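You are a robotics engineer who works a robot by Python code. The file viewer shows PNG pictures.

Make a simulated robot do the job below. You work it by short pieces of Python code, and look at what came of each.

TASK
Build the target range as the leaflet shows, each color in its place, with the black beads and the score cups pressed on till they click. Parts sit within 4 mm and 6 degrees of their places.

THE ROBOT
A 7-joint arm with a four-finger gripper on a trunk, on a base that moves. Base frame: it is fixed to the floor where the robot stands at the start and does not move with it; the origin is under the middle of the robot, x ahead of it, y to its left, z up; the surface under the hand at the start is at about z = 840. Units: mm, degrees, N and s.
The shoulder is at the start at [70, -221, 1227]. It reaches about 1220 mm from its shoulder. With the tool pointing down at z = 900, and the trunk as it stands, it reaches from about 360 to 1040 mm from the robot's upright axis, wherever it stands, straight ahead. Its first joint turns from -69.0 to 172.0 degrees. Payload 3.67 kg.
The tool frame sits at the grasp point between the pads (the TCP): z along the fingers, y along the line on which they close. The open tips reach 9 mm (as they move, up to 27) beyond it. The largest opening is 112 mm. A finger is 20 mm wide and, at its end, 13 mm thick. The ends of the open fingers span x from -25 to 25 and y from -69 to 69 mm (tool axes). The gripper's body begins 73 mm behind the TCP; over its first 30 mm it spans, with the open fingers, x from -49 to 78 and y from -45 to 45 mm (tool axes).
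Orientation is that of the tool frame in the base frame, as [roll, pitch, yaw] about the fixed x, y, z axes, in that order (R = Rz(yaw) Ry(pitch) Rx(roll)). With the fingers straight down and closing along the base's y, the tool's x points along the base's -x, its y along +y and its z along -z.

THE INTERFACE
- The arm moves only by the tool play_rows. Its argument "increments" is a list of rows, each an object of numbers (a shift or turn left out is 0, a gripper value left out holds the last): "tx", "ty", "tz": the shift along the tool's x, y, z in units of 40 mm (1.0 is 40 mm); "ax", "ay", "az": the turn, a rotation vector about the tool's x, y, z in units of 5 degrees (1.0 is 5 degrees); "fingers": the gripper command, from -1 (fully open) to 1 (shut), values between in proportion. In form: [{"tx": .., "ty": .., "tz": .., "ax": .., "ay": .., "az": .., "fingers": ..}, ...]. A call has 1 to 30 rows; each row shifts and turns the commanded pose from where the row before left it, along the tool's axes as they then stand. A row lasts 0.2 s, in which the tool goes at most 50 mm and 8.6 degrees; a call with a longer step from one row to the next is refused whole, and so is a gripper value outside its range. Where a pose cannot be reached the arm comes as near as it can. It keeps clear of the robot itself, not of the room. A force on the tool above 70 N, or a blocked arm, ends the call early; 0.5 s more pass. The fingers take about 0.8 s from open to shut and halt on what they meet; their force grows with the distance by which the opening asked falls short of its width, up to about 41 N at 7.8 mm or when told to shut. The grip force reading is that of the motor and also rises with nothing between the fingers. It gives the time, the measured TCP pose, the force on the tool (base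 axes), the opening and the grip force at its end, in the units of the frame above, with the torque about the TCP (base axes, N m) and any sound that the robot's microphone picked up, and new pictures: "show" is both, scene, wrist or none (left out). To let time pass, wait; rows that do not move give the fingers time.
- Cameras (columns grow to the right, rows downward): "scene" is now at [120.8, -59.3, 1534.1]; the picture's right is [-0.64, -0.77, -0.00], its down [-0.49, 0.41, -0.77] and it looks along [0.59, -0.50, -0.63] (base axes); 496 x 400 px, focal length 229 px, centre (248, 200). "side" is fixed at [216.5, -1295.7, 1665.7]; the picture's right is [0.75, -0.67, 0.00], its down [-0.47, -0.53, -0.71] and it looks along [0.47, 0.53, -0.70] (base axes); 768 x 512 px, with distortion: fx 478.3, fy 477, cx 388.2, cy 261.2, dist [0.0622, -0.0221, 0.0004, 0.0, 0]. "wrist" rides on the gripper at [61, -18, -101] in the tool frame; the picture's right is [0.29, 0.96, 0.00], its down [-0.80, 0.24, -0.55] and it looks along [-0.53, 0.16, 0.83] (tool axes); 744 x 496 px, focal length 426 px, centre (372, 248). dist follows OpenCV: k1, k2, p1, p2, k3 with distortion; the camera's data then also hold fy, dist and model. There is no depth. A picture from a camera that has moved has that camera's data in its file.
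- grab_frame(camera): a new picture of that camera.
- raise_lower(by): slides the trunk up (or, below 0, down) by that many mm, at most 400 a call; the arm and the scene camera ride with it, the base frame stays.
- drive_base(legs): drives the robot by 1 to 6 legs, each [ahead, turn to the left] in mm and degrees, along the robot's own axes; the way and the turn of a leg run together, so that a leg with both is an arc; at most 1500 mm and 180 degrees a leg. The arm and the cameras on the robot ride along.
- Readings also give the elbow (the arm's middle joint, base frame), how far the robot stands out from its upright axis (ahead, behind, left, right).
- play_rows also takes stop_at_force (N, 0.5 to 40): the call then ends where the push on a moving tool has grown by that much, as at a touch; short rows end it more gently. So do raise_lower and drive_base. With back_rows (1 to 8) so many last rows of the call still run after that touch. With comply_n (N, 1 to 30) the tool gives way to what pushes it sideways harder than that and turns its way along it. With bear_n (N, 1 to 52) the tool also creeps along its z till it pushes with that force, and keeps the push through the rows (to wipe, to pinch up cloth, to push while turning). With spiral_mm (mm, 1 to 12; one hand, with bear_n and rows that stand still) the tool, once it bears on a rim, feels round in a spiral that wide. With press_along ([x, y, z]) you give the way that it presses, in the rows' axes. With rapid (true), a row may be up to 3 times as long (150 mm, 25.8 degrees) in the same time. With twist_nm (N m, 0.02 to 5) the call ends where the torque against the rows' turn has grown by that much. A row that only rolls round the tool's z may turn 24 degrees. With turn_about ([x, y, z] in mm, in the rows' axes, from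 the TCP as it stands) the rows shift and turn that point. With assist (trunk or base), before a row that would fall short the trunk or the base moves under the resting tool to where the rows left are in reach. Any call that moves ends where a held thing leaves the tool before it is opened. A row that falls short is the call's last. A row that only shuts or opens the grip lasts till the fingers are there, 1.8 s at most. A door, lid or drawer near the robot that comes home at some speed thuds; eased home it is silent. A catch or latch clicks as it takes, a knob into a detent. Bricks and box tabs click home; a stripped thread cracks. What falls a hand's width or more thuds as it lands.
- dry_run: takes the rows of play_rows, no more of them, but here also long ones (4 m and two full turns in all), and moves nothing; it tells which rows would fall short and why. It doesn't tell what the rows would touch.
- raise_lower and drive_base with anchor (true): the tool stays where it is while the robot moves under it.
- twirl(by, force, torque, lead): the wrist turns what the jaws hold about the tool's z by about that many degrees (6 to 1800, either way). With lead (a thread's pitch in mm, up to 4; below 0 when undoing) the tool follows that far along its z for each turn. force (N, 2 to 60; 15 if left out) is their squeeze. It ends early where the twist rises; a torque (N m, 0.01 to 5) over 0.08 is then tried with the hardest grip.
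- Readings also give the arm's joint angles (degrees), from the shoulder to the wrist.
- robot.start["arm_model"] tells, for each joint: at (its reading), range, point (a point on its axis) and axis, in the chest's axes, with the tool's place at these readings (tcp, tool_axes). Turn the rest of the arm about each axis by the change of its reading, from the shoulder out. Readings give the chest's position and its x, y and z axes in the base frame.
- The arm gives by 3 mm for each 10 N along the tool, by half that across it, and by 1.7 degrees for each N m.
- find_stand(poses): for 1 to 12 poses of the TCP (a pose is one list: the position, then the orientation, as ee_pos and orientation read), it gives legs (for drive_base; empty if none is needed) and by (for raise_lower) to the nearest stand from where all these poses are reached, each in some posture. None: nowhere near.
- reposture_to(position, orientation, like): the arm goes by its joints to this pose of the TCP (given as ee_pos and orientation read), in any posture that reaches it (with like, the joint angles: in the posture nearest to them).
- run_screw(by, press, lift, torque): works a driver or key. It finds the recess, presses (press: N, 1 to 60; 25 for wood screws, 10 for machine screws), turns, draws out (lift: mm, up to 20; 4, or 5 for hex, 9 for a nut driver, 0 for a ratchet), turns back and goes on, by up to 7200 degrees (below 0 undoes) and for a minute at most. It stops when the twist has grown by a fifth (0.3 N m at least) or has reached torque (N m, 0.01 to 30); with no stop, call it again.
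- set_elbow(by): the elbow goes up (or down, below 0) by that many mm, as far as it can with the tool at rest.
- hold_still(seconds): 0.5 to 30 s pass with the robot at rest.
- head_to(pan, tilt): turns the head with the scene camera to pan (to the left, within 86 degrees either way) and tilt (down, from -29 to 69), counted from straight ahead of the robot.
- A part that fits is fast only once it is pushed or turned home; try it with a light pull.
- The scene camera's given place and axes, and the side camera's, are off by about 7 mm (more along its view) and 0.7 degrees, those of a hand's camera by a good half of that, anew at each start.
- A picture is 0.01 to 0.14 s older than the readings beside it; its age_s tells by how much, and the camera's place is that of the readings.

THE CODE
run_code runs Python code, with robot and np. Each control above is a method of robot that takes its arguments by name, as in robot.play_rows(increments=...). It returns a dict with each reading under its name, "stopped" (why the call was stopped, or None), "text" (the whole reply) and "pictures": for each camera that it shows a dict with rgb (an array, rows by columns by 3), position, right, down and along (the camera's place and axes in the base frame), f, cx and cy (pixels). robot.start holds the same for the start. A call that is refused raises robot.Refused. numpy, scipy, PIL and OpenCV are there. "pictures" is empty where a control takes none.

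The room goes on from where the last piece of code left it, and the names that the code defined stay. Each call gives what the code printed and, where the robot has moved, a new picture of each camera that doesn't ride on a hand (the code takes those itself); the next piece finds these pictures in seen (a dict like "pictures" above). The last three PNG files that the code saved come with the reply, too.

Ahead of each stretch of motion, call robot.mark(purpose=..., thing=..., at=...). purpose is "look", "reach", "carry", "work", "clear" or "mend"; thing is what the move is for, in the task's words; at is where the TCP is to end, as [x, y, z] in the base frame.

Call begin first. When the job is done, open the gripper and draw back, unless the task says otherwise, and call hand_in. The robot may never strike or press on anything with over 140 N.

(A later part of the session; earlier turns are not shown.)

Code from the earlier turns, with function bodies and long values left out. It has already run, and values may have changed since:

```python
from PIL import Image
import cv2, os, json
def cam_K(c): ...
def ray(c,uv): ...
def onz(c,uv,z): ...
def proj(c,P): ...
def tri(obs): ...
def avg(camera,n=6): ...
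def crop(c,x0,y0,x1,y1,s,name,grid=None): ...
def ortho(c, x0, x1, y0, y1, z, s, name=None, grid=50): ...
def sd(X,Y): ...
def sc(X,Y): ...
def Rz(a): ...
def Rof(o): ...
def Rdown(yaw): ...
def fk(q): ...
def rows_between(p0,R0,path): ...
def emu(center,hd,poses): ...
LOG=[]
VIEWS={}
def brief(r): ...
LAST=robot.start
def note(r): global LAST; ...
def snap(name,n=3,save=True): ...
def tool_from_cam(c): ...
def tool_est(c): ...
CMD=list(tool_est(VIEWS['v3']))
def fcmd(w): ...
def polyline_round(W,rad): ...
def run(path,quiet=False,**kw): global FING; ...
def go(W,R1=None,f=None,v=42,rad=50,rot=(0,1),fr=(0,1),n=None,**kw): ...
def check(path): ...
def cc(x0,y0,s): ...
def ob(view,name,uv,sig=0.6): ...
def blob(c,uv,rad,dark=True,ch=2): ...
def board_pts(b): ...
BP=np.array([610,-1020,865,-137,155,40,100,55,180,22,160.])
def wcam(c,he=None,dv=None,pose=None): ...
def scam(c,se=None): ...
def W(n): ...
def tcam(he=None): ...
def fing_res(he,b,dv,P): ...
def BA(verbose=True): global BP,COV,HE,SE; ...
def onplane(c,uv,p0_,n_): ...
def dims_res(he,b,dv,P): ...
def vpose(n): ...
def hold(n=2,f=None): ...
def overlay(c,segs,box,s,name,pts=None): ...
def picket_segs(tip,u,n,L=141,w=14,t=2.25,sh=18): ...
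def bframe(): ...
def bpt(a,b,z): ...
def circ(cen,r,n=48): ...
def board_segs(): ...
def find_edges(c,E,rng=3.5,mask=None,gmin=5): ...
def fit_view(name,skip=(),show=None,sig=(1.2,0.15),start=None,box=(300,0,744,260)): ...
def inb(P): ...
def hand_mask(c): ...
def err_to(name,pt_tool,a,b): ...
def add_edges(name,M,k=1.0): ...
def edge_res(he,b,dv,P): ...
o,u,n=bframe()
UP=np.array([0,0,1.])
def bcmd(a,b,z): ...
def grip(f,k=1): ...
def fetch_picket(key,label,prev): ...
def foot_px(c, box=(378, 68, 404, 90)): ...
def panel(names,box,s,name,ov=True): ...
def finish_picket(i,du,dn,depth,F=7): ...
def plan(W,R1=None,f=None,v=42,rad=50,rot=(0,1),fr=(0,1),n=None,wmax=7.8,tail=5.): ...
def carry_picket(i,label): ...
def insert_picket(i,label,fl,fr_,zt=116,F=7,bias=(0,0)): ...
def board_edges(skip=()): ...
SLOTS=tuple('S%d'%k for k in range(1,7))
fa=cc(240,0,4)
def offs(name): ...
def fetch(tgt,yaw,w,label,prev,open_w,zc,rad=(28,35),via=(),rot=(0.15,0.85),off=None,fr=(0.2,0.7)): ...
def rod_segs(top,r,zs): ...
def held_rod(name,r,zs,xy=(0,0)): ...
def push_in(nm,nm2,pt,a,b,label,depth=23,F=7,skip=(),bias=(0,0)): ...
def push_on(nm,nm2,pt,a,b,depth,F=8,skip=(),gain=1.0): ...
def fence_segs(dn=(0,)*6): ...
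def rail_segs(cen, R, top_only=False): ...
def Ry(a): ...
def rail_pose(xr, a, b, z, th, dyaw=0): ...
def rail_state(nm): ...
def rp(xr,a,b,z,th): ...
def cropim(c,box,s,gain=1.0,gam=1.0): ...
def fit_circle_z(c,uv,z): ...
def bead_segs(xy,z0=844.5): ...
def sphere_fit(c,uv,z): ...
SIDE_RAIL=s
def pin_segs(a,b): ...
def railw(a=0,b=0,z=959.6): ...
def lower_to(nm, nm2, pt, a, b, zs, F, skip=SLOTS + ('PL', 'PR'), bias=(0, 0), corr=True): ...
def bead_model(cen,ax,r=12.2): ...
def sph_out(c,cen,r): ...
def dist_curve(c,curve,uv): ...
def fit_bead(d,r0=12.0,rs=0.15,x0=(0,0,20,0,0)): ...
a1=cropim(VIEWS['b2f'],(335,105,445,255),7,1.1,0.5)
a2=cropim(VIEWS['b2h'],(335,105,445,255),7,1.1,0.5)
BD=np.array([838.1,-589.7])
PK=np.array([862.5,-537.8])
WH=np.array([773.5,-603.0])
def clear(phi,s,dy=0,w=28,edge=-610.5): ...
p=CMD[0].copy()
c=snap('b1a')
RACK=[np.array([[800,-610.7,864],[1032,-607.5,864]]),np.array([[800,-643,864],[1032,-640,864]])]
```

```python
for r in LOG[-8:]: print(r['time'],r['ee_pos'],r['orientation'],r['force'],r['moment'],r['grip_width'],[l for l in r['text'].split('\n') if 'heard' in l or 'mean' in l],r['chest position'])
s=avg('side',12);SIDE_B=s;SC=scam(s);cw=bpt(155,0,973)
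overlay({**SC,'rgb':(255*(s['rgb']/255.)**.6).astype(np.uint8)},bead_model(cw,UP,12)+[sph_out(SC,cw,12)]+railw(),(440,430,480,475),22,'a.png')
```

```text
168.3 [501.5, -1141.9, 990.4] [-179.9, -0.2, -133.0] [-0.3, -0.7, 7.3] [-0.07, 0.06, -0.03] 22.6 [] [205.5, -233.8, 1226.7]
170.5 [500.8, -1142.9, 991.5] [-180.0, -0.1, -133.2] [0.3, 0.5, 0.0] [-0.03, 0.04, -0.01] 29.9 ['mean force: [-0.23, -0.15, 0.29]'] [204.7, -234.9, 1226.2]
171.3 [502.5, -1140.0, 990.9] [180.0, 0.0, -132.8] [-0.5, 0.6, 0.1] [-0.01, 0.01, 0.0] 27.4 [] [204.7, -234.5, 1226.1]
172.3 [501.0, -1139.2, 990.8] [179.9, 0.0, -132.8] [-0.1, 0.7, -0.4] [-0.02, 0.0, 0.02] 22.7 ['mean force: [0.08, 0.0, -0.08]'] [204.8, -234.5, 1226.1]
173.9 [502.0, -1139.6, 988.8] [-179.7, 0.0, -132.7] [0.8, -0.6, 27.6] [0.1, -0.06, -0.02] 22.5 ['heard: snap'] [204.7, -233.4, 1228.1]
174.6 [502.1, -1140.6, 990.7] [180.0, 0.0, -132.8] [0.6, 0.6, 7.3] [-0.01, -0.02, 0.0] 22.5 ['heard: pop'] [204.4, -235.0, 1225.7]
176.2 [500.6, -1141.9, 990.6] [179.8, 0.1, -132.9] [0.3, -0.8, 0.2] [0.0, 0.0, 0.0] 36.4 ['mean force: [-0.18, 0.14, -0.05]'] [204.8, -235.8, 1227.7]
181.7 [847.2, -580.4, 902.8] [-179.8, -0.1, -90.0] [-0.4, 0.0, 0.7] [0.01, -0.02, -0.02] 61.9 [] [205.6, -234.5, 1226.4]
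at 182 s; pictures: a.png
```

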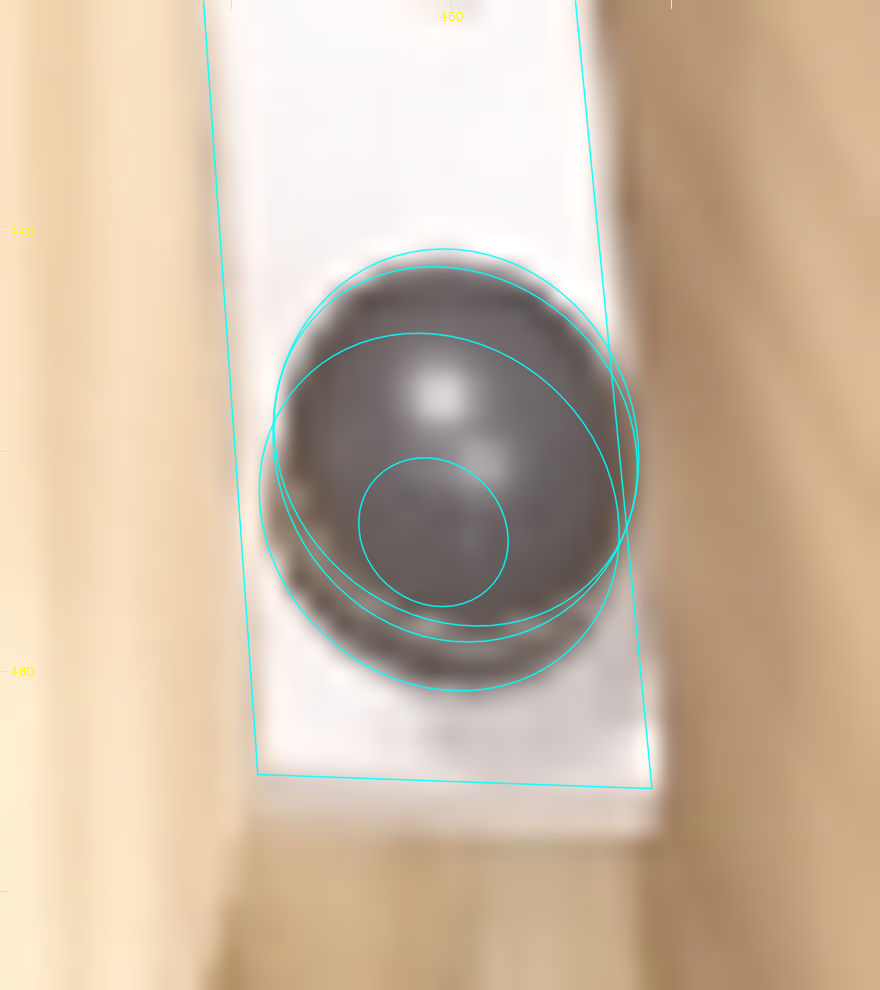

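```python
pt=vpose('b1a')[0]+[0,-0.4,0];off=pt-CMD[0];print(pt,off)
A=np.array([851.2,-580.6,875.0])-off
robot.mark(purpose='reach',thing='second black bead',at=[838,-580.6,875])
r=run([(A+UP*dz,CMD[1],None) for dz in (25,17,9,3,0.5,0)],stop_at_force=4)
c=snap('b1b');print(vpose('b1b')[0])
overlay(W('b1b'),[circ([BD[0],BD[1],z],12) for z in (845.5,855.5)]+[circ([PK[0],PK[1],871.5],21)]+RACK,(200,50,600,400),3,'a.png')
```

```text
[ 848.07646126 -580.36738213  902.69085212] [-2.52353874  1.33261787 -3.30914788]
{'time': 183.3, 'ee_pos': [851.4, -582.0, 877.5], 'orientation': [-179.9, -0.1, -90.0], 'force': [0.5, -0.3, 0.1], 'moment': [-0.01, 0.02, -0.01], 'grip_width': 61.9, 'gripper_force': 0.0, 'joint angles': [130.4, 2.1, -1.5, 110.0, -0.6, -20.3, -100.5]} stopped: None
    ["joints allow a turn about the tool's z of: [140.0, -130.0]"]
   meas-cmd [-2.3 -0.1 -0.8] [-0.1 -0.1  0. ]
[ 852.27951177 -582.11028165  877.3834699 ]
at 183 s; pictures: scene, side, b1b.png, a.png
```

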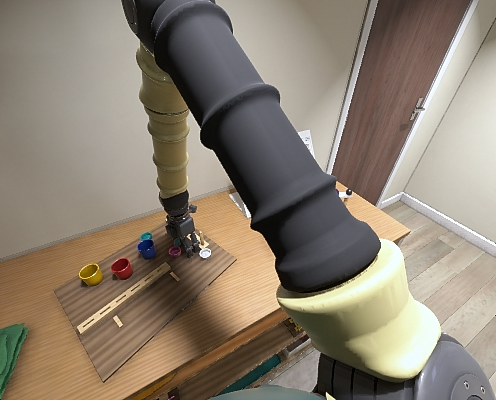

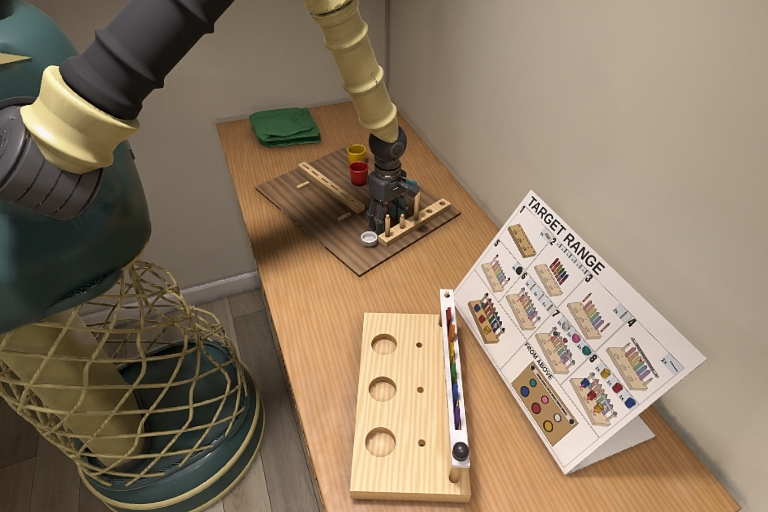

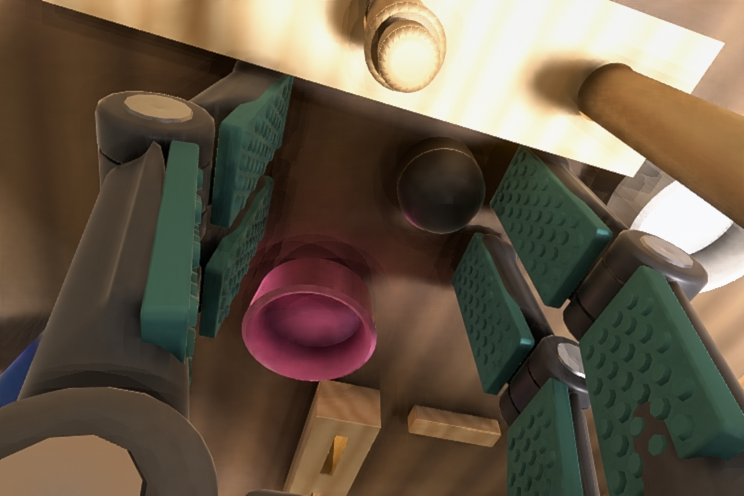

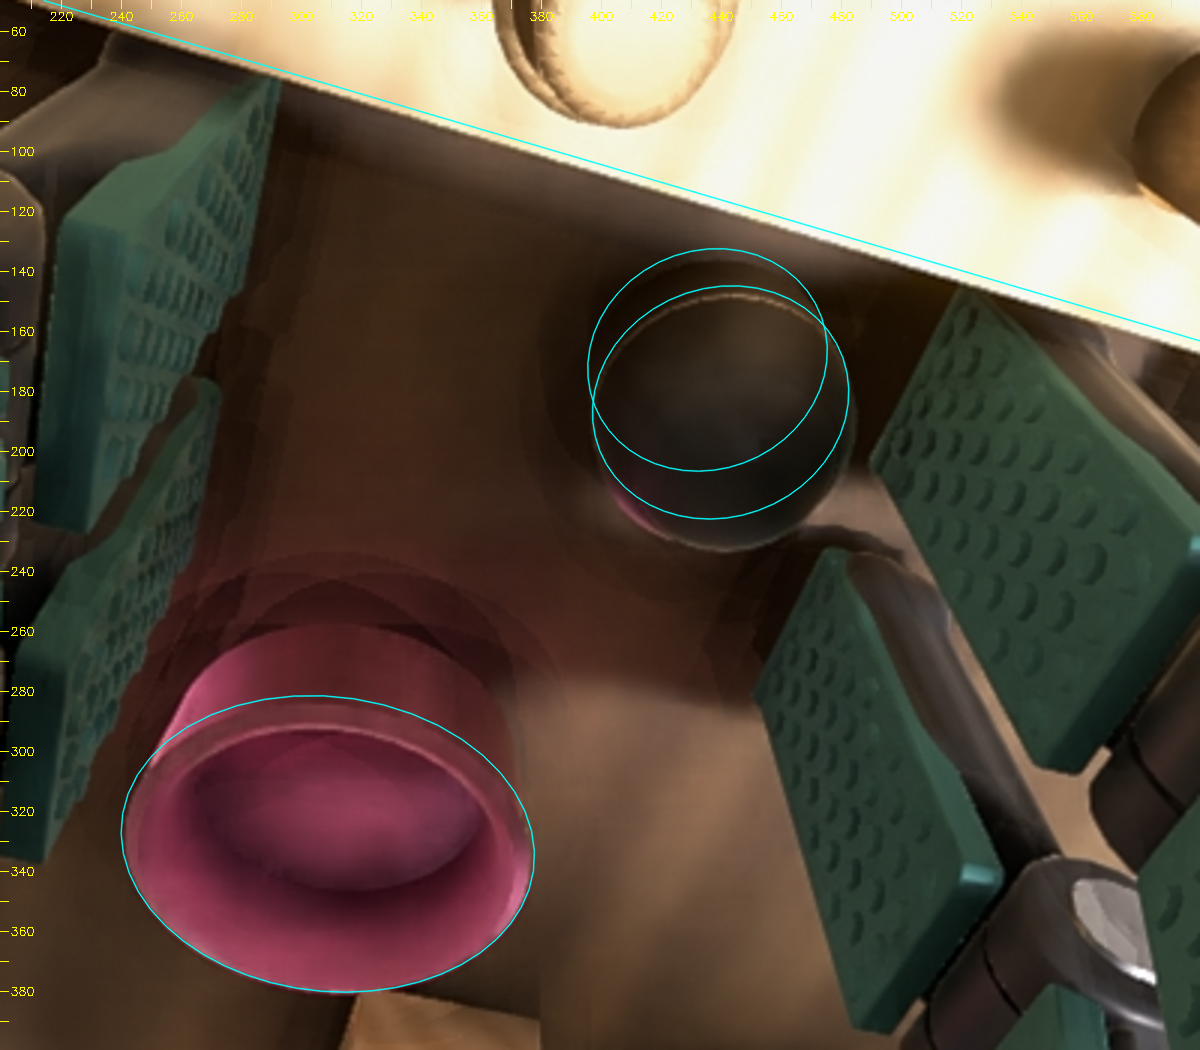

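```python
p=CMD[0].copy();d=np.array([838.0,-579.3,875.0])-vpose('b1b')[0];print(d)
rows=[(p+d*[k,min(1,k*1.5),min(1,k*1.5)],CMD[1],fcmd(w) if w else None) for k,w in ((.25,None),(.5,55),(.75,48),(.92,41),(1,34),(1,29))]
run(rows);grip(1.0);brief(LAST)
c=snap('b1g');print(vpose('b1g')[0])
Image.fromarray(cropim(c,(335,85,455,235),7,1.2,0.5)).save('a.png')
```

```text
[-14.27951177   2.81028165  -2.3834699 ]
{'time': 184.6, 'ee_pos': [837.8, -577.1, 875.6], 'orientation': [180.0, 0.0, -90.0], 'force': [0.4, -1.9, 6.2], 'moment': [-0.02, 0.03, 0.01], 'grip_width': 29.0, 'gripper_force': 0.0, 'joint angles': [130.9, 2.1, -1.5, 112.0, -0.8, -18.9, -100.2]} stopped: None
    ["joints allow a turn about the tool's z of: [140.0, -130.0]"]
   meas-cmd [-1.6  2.  -0.3] [-0.  0.  0.]
{'time': 185.6, 'ee_pos': [837.3, -577.0, 875.5], 'orientation': [180.0, 0.0, -90.0], 'force': [-0.2, 0.6, 5.9], 'moment': [0.01, 0.05, -0.03], 'grip_width': 24.3, 'gripper_force': 39.9, 'joint angles': [131.0, 2.1, -1.5, 112.1, -0.8, -18.8, -100.2]} stopped: None
    ['mean force: [0.14, -0.24, 6.42]', "joints allow a turn about the tool's z of: [140.0, -130.0]"]
[ 837.2453445  -577.16815951  875.30082844]
at 186 s; pictures: scene, side, b1g.png, a.png
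```

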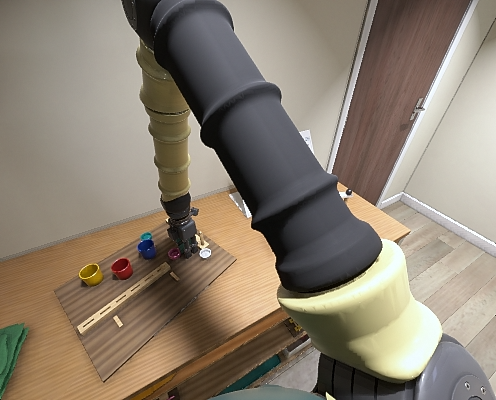

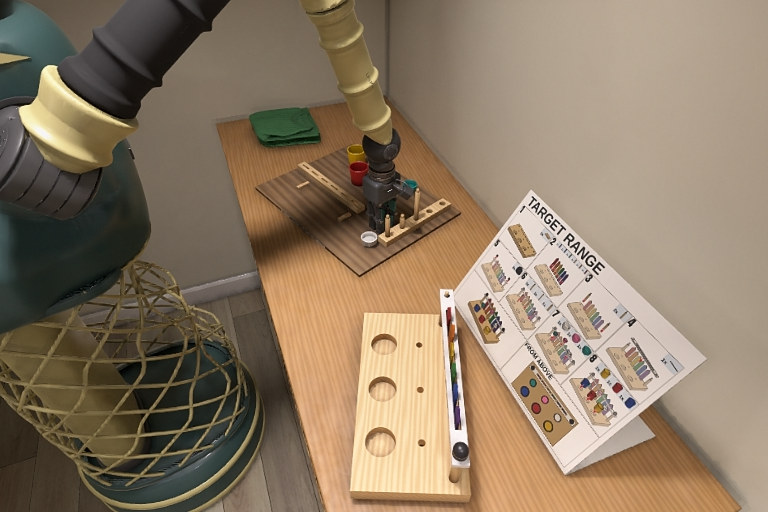

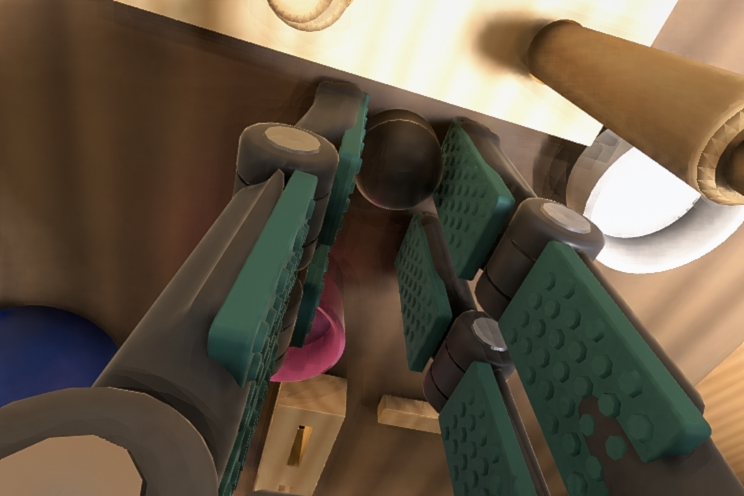

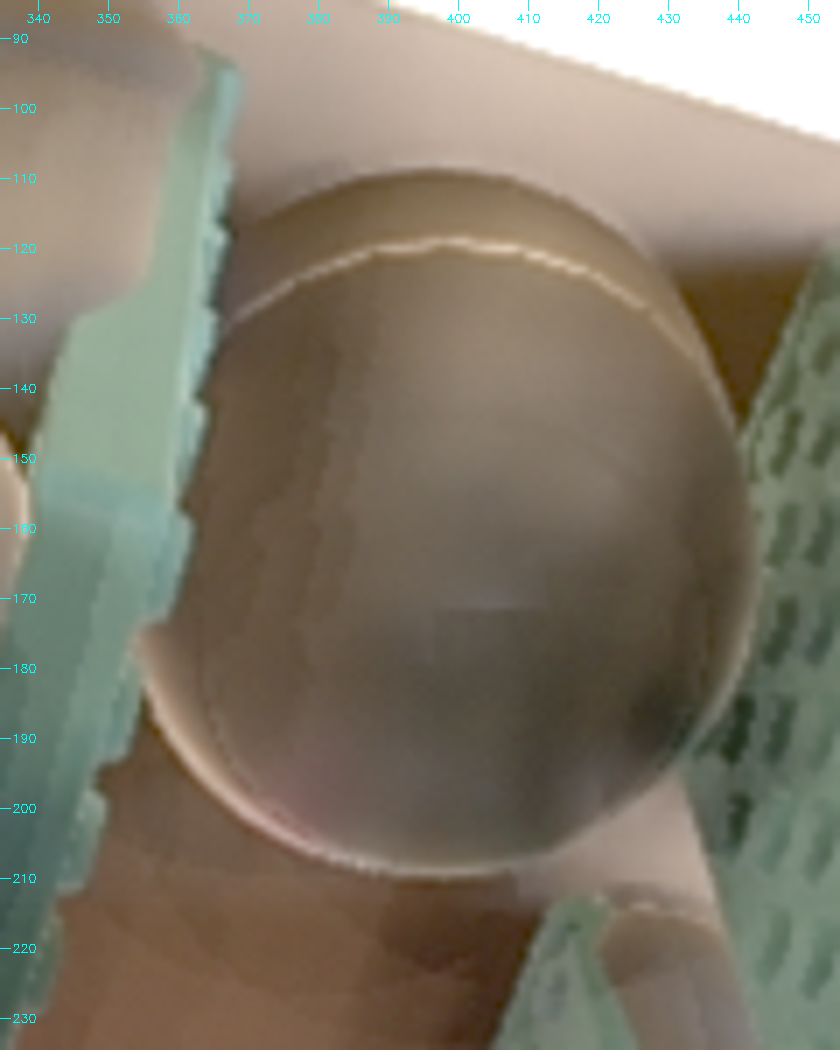

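```python
g=cc(335,85,7)
d=dict(base=[g(250,225),g(330,185),g(435,168),g(540,186),g(630,235)],seam=[g(230,327),g(320,270),g(440,242),g(540,256),g(630,300),g(700,365)],sil=[g(135,650),g(190,765),g(300,855),g(435,881),g(560,850),g(690,755),g(752,630),g(760,540)])
x,e=fit_bead(d,x0=(12,0,19,0,0));print(x[:3].round(2),np.degrees(x[3:5]).round(1),x[5],e)
BEAD1=x[:3]+[0,0,10]
OFFB=np.array([-0.8,-1.0]);OFFZ=-1.5
p=CMD[0].copy();hov=bcmd(-155-BEAD1[0],BEAD1[1],971+BEAD1[2]+5)
pa=plan([p+[0,0,135],hov+UP*36,hov],Rdown(BP[3]),None,rad=[50,16],rot=(0.25,0.8),v=40)
Q=np.array([q[0] for q in pa]);print(len(pa),check(pa));print(Q.round(0)[:9].tolist(),inb(Q).round(0)[-6:].tolist())
```

```text
[11.62  0.05 17.9 ] [ 0.4 -0.2] 12.001420335658834 0.7760343600901984
17 every row is in reach
[[839.0, -579.0, 883.0], [839.0, -579.0, 902.0], [839.0, -579.0, 936.0], [839.0, -580.0, 975.0], [832.0, -600.0, 1008.0], [819.0, -637.0, 1016.0], [805.0, -674.0, 1020.0], [792.0, -711.0, 1023.0], [778.0, -748.0, 1027.0]] [[-212.0, -18.0, 1037.0], [-180.0, -5.0, 1040.0], [-166.0, 1.0, 1027.0], [-166.0, 1.0, 1013.0], [-166.0, 1.0, 1007.0], [-166.0, 1.0, 1005.0]]
at 186 s; pictures: scene, side
```

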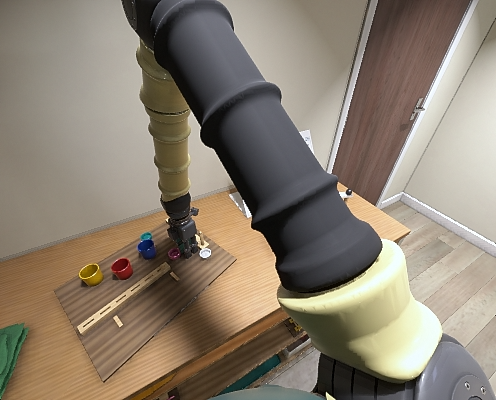

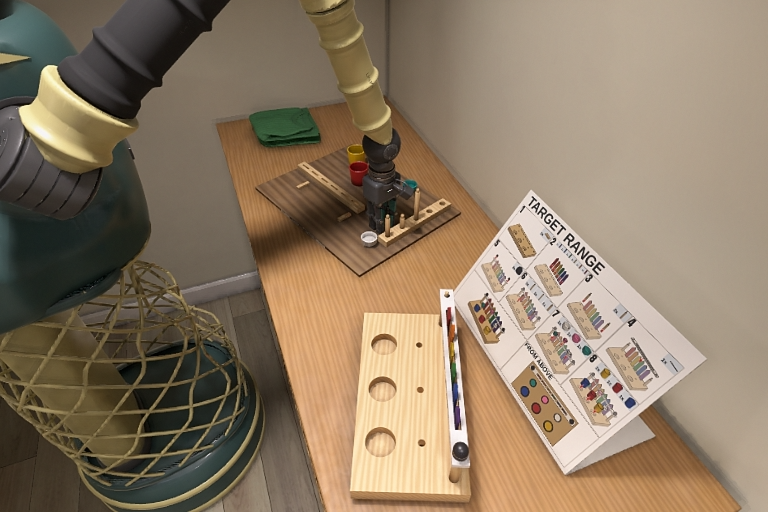

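```python
s=avg('side',12);ims=[]
for im in (SIDE_RAIL,s):
    overlay(scam(im),pin_segs(-155,0)+railw(),(432,280,462,314),20,'_t.png');ims.append(np.array(Image.open('_t.png')))
os.remove('_t.png');Image.fromarray(np.hstack(ims)).save('b.png')
pa=plan([p+[0,-1.5,12],p+[0,-2,135],hov+UP*36,hov],Rdown(BP[3]),None,rad=[5,50,16],rot=(0.25,0.8),v=40)
robot.mark(purpose='carry',thing='second black bead',at=bpt(-166.6,0,990).round(1).tolist())
run(pa);c=snap('b1c');SK=SLOTS+('PL','PR','HL');fit_view('b1c',skip=SK)
overlay(W('b1c'),held_rod('b1c',(12,12),(27.9,17.9),BEAD1[:2])+pin_segs(-155,0)+railw(),(300,20,500,300),5,'a.png')
print('tool in board',inb(vpose('b1c')[0]).round(2),'cmd',inb(CMD[0]).round(2),err_to('b1c',BEAD1,-155,0))
```

```text
{'time': 189.5, 'ee_pos': [719.5, -906.5, 1002.7], 'orientation': [179.8, 0.3, -132.7], 'force': [0.1, -0.5, -0.6], 'moment': [-0.01, 0.0, -0.01], 'grip_width': 24.3, 'gripper_force': 39.8, 'joint angles': [144.9, 19.2, -29.3, 107.3, 5.2, -33.5, -94.5]} stopped: None
    ["joints allow a turn about the tool's z of: [310.0, -130.0]"]
   meas-cmd [-1.5  0.7 -2.7] [ 0.36 -0.06  0.24]
b1c dv [-0.46 -0.95 -0.16 -0.03 -0.08  0.03] {np.str_('CL'): (32, -0.07, 0.26), np.str_('E0'): (15, -0.02, 0.25), np.str_('E1'): (12, -0.0, 0.07), np.str_('E3'): (6, 0.1, 0.15)}
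tool in board [-165.57    0.05 1002.58] cmd [-165.82    1.05 1005.4 ] (array([-0.93277264, -0.03163125]), np.float64(101.83470098180237))
at 189 s; pictures: scene, side, b.png, b1c.png, a.png
```

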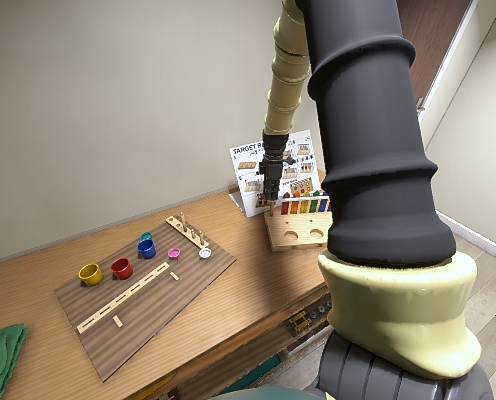

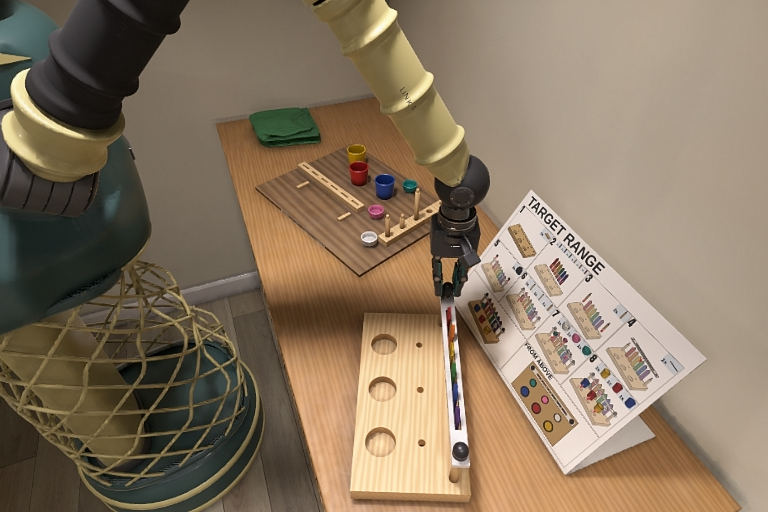

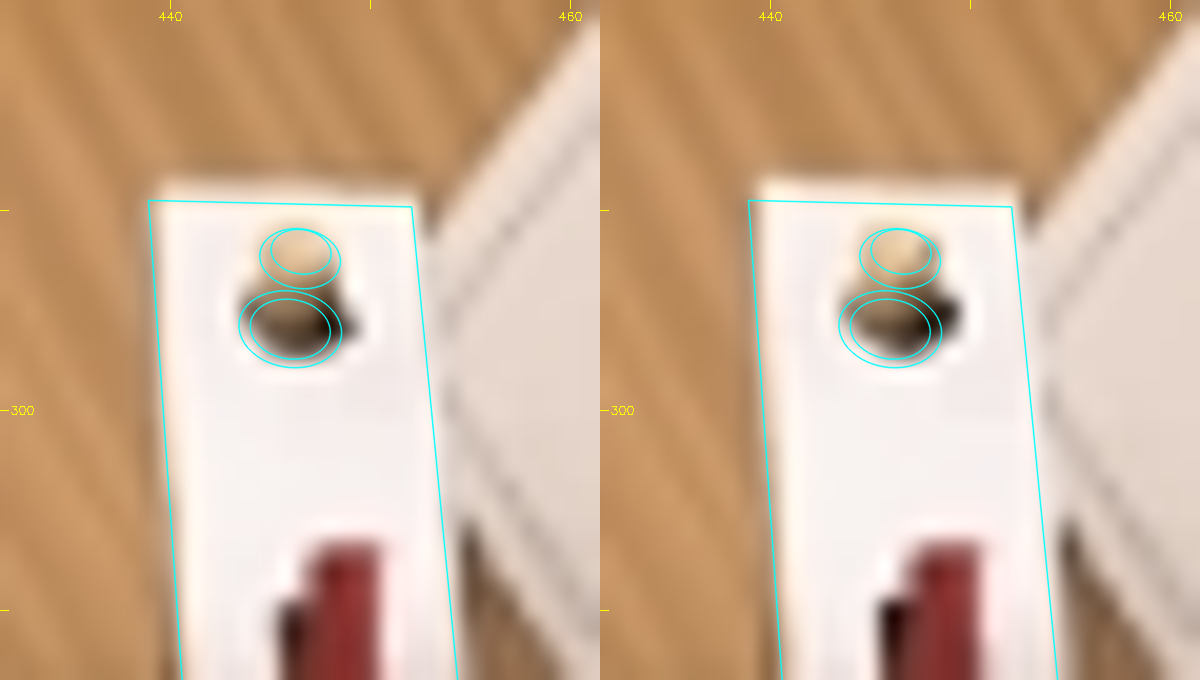

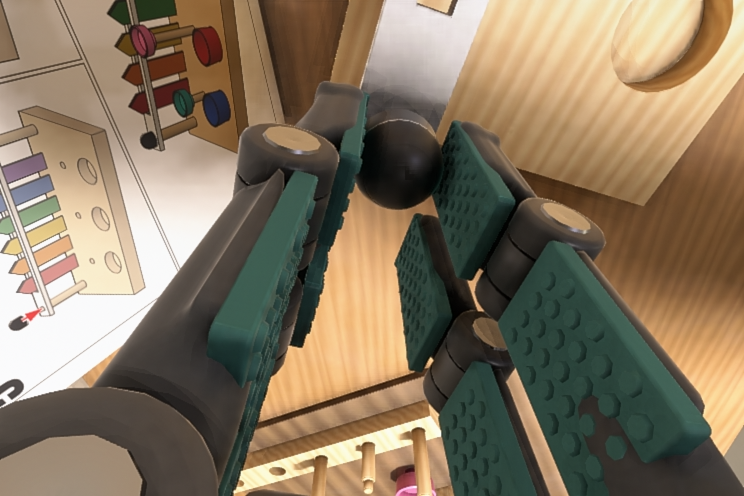

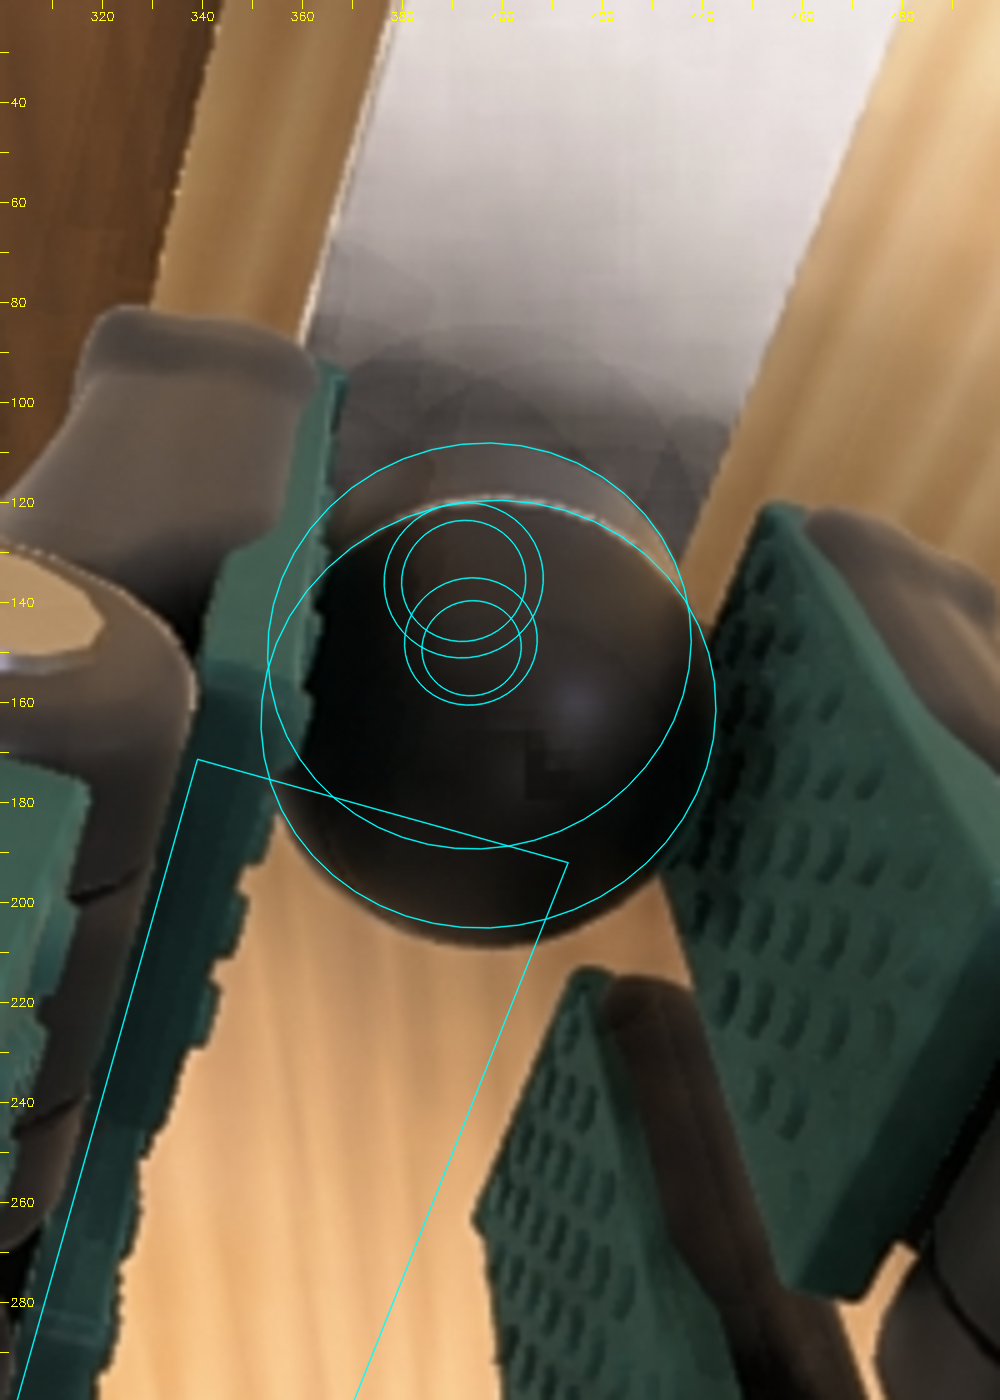

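```python
r=lower_to('b1c','b1d',BEAD1,-155.1,-0.2,(973.5,972,970,967.5,965,963,961,959.5),4,skip=SK)
Image.fromarray(cropim(VIEWS['b1d'],(335,85,455,235),7,1.2,0.5)).save('a.png')
```

```text
err [-1.03 -0.23] z 974.6
{'time': 191.7, 'ee_pos': [720.4, -907.5, 990.8], 'orientation': [179.7, 0.3, -132.7], 'force': [-0.7, 0.5, 1.1], 'moment': [0.03, 0.06, -0.01], 'grip_width': 24.3, 'gripper_force': 39.4, 'joint angles': [143.9, 19.8, -28.8, 107.2, 5.0, -32.7, -94.4]} stopped: stopped in row 8: the force on the tool changed by as much as was asked; the commanded pose now lies on the row's line, as far along as the tool got
    ["joints allow a turn about the tool's z of: [310.0, -130.0]", 'heard: snap', "stopped in row 8: the force on the tool changed by as much as was asked; the commanded pose now lies on the row's line, as far along as the tool got"]
   meas-cmd [-1.1 -1.2  0.5] [0.42 0.02 0.24]
b1d dv [-0.39  0.63  0.56 -0.03 -0.01 -0.05] {np.str_('CL'): (27, -0.01, 0.29), np.str_('E0'): (14, 0.02, 0.19), np.str_('E1'): (10, -0.06, 0.07), np.str_('E3'): (5, 0.09, 0.17)}
point in board [-154.39   -0.06  962.87] tool-cmd [ 0.97 -0.77 -2.83]
at 192 s; pictures: scene, side, b1d.png, a.png
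```

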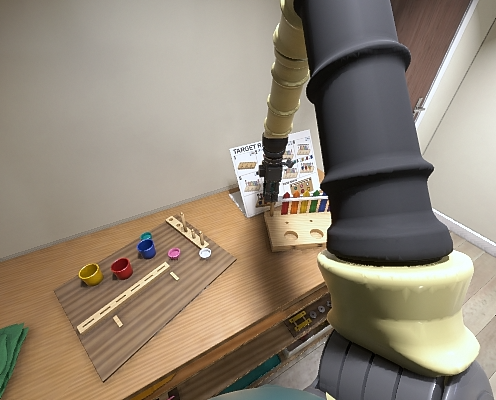

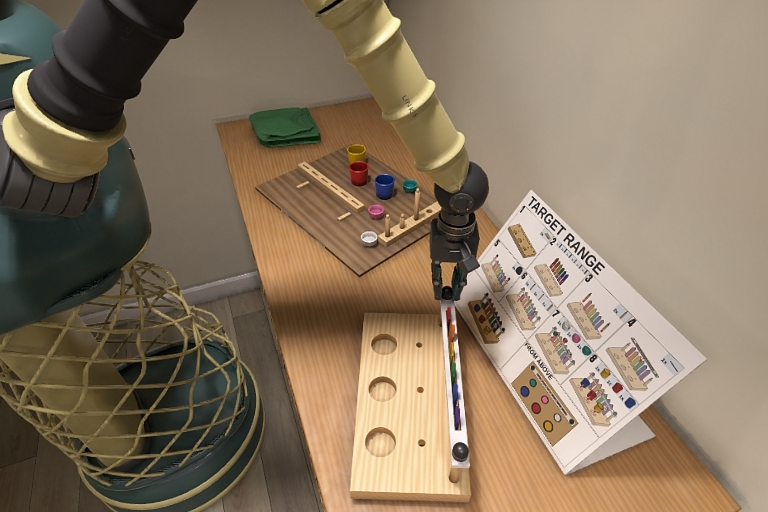

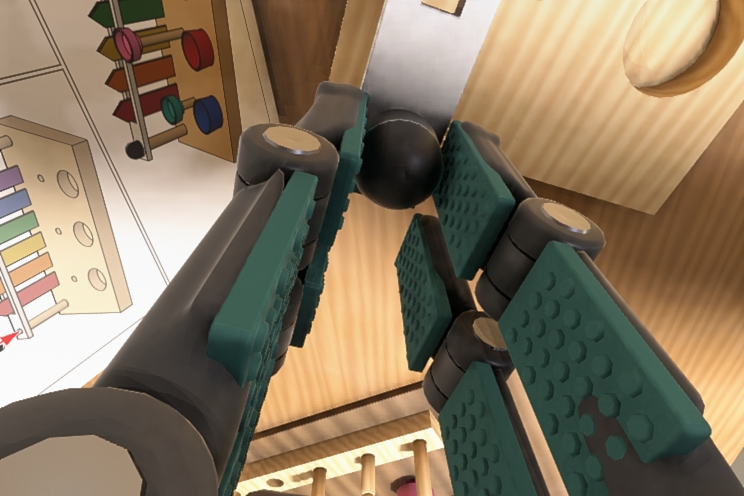

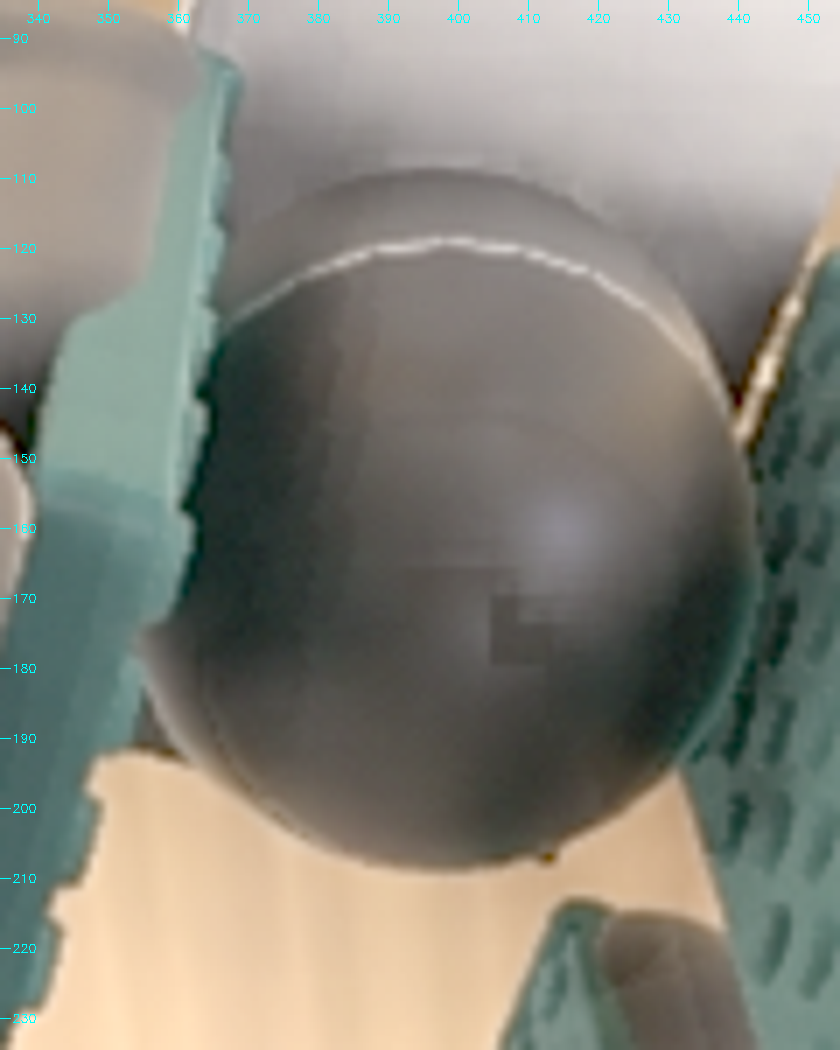

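```python
robot.mark(purpose='clear',thing='second black bead',at=bpt(-166,0,1035).round(1).tolist())
grip(fcmd(36));brief(LAST)
OFFB=np.array([-0.5,-0.5]);OFFZ=-2.0
p=CMD[0].copy();t=bcmd(154.6,0,992)
robot.mark(purpose='mend',thing='black bead',at=bpt(154.6,0,991).round(1).tolist())
pa=plan([p*[1,1,0]+UP*1040,t*[1,1,0]+UP*1040,t],None,None,rad=[22,22],v=44)
print(len(pa),check(pa),inb(np.array([q[0] for q in pa])).round(0).tolist())
run(pa);c=snap('b2i');fit_view('b2i',skip=SLOTS+('PL','PR'));print(inb(vpose('b2i')[0]),inb(CMD[0]))
Image.fromarray(cropim(c,(325,105,445,255),7,1.1,0.5)).save('a.png')
```

```text
{'time': 192.3, 'ee_pos': [721.1, -907.4, 990.3], 'orientation': [-179.8, 0.2, -132.8], 'force': [0.6, 0.0, 0.2], 'moment': [-0.01, 0.0, 0.03], 'grip_width': 35.9, 'gripper_force': 0.1, 'joint angles': [143.9, 19.7, -28.8, 107.4, 5.1, -32.1, -94.3]} stopped: None
    ['mean force: [-0.01, -0.15, 0.55]', "joints allow a turn about the tool's z of: [310.0, -130.0]"]
14 every row is in reach [[-167.0, 1.0, 1001.0], [-167.0, 1.0, 1022.0], [-142.0, 1.0, 1040.0], [-100.0, 1.0, 1040.0], [-58.0, 1.0, 1040.0], [-16.0, 1.0, 1040.0], [26.0, 1.0, 1040.0], [68.0, 1.0, 1040.0], [109.0, 1.0, 1040.0], [145.0, 1.0, 1038.0], [155.0, 1.0, 1017.0], [155.0, 1.0, 1002.0], [155.0, 1.0, 995.0], [155.0, 1.0, 994.0]]
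{'time': 195.7, 'ee_pos': [504.1, -1141.4, 990.0], 'orientation': [-179.9, 0.1, -132.8], 'force': [0.4, -0.7, -0.4], 'moment': [0.03, 0.01, 0.02], 'grip_width': 35.9, 'gripper_force': 0.1, 'joint angles': [155.9, 39.5, -50.2, 96.3, -5.5, -38.4, -111.7]} stopped: None
    ["joints allow a turn about the tool's z of: [330.0, -80.0]"]
   meas-cmd [ 2.1  0.4 -4. ] [ 0.01 -0.14  0.14]
b2i dv [-0.52 -0.06 -0.24  0.05  0.05  0.11] {np.str_('CL'): (46, 0.26, 0.24), np.str_('CM'): (2, 0.27, 0.12), np.str_('CR'): (2, 0.61, 0.19), np.str_('E0'): (16, -0.12, 0.11), np.str_('E1'): (17, -0.03, 0.11), np.str_('E2'): (29, 0.02, 0.28), np.str_('E3'): (23, -0.13, 0.3), np.str_('HL'): (24, 0.26, 0.1), np.str_('HM'): (24, 0.09, 0.09), np.str_('HR'): (4, -0.03, 0.54)}
[153.98143743   1.85837567 989.26501701] [155.1   0.5 994. ]
at 196 s; pictures: scene, side, b2i.png, a.png
```

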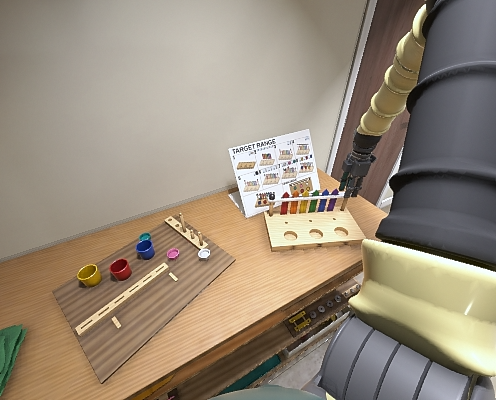

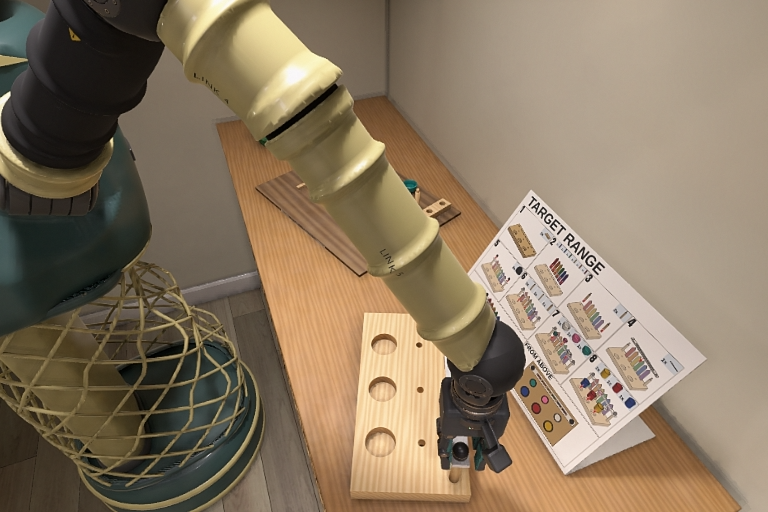

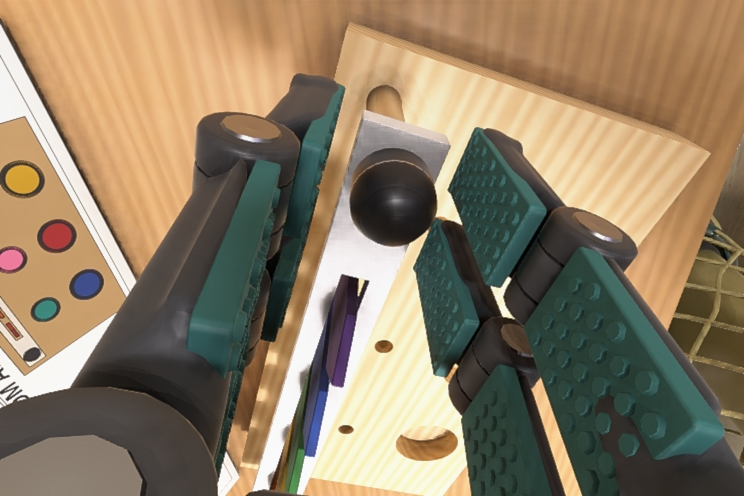

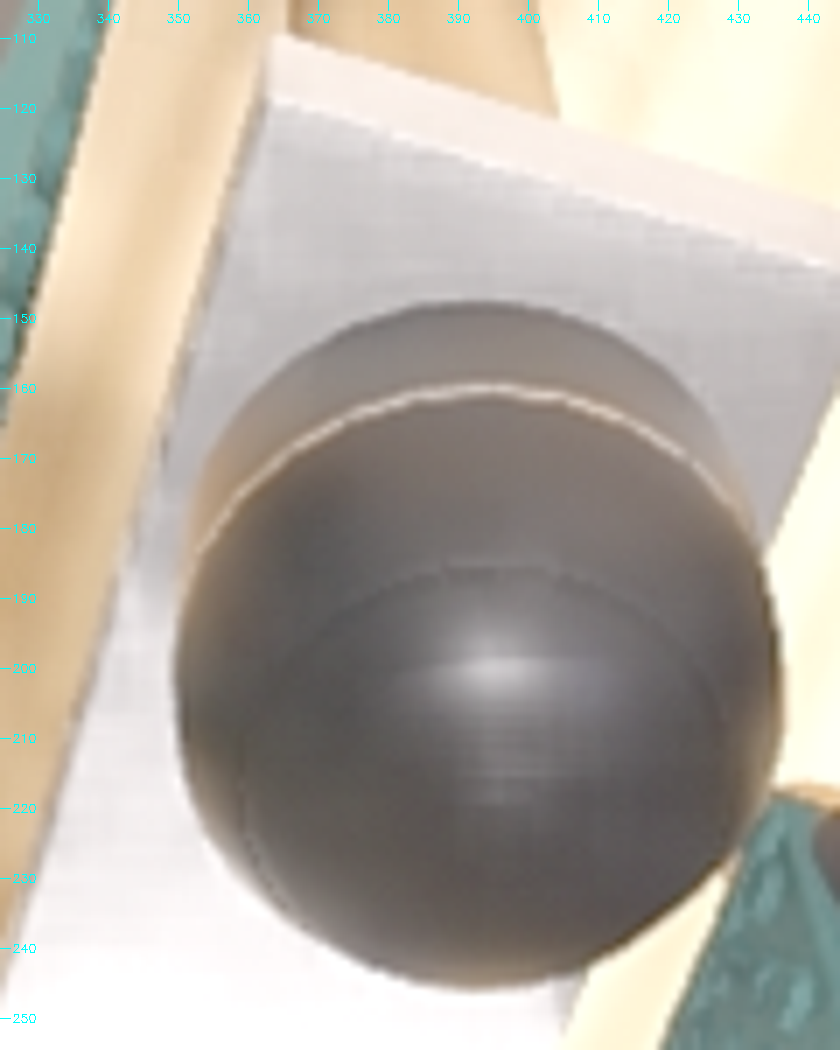

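```python
robot.mark(purpose='work',thing='black bead',at=bpt(154.6,0,990).round(1).tolist())
p=CMD[0]+u*0.3-n*1.6+UP*2.0
run([(p,CMD[1],fcmd(30))],quiet=True);grip(1.0);brief(LAST)
c=snap('b2j',save=False);fit_view('b2j',skip=SLOTS+('PL','PR'));print(inb(vpose('b2j')[0]))
z0=CMD[0][2];zm0=vpose('b2j')[0][2]
r=run([(p-UP*dz,CMD[1],None) for dz in (1.5,3,4.5,6,7.5)],stop_at_force=7)
c=snap('b2k');fit_view('b2k',skip=SLOTS+('PL','PR'));print(inb(vpose('b2k')[0]))
if r['stopped']: CMD[0][2]=z0+vpose('b2k')[0][2]-zm0
```

```text
{'time': 198.5, 'ee_pos': [501.6, -1140.2, 993.0], 'orientation': [179.8, 0.1, -132.7], 'force': [0.7, 1.1, 1.7], 'moment': [0.06, 0.0, 0.03], 'grip_width': 23.6, 'gripper_force': 40.2, 'joint angles': [156.0, 39.9, -50.2, 95.7, -5.6, -39.1, -112.0]} stopped: None
    ['mean force: [0.23, 0.25, 1.04]', "joints allow a turn about the tool's z of: [330.0, -80.0]", 'heard: snap']
b2j dv [ 0.47 -0.25 -0.1  -0.05 -0.03  0.06] {np.str_('CL'): (29, 0.22, 0.29), np.str_('E0'): (21, -0.11, 0.16), np.str_('E1'): (19, 0.06, 0.11), np.str_('E2'): (30, 0.05, 0.3), np.str_('E3'): (4, 0.07, 0.02), np.str_('HL'): (24, 0.33, 0.1), np.str_('HM'): (24, 0.1, 0.09), np.str_('HR'): (2, 0.23, 0.54)}
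[153.15764255   0.05347554 992.60166491]
{'time': 199.8, 'ee_pos': [500.9, -1142.1, 992.7], 'orientation': [179.9, 0.1, -132.7], 'force': [-0.6, 0.6, 2.9], 'moment': [0.05, 0.0, 0.01], 'grip_width': 23.6, 'gripper_force': 41.0, 'joint angles': [156.1, 40.1, -50.3, 95.5, -5.7, -39.1, -112.0]} stopped: stopped in row 4: the force on the tool changed by as much as was asked; the commanded pose now lies on the row's line, as far along as the tool got
    ["joints allow a turn about the tool's z of: [330.0, -80.0]", "stopped in row 4: the force on the tool changed by as much as was asked; the commanded pose now lies on the row's line, as far along as the tool got"]
   meas-cmd [ 0.3 -1.2  4.2] [0.14 0.01 0.24]
b2k dv [ 1.03  0.12  0.41  0.03 -0.04  0.04] {np.str_('CL'): (28, 0.19, 0.26), np.str_('E0'): (20, -0.18, 0.14), np.str_('E1'): (19, -0.02, 0.12), np.str_('E2'): (29, -0.01, 0.29), np.str_('E3'): (4, 0.07, 0.09), np.str_('HL'): (24, 0.32, 0.16), np.str_('HM'): (24, 0.12, 0.07), np.str_('HR'): (2, 0.15, 0.25)}
[155.26985542   0.33886991 992.66926161]
at 200 s; pictures: scene, side, b2k.png
```

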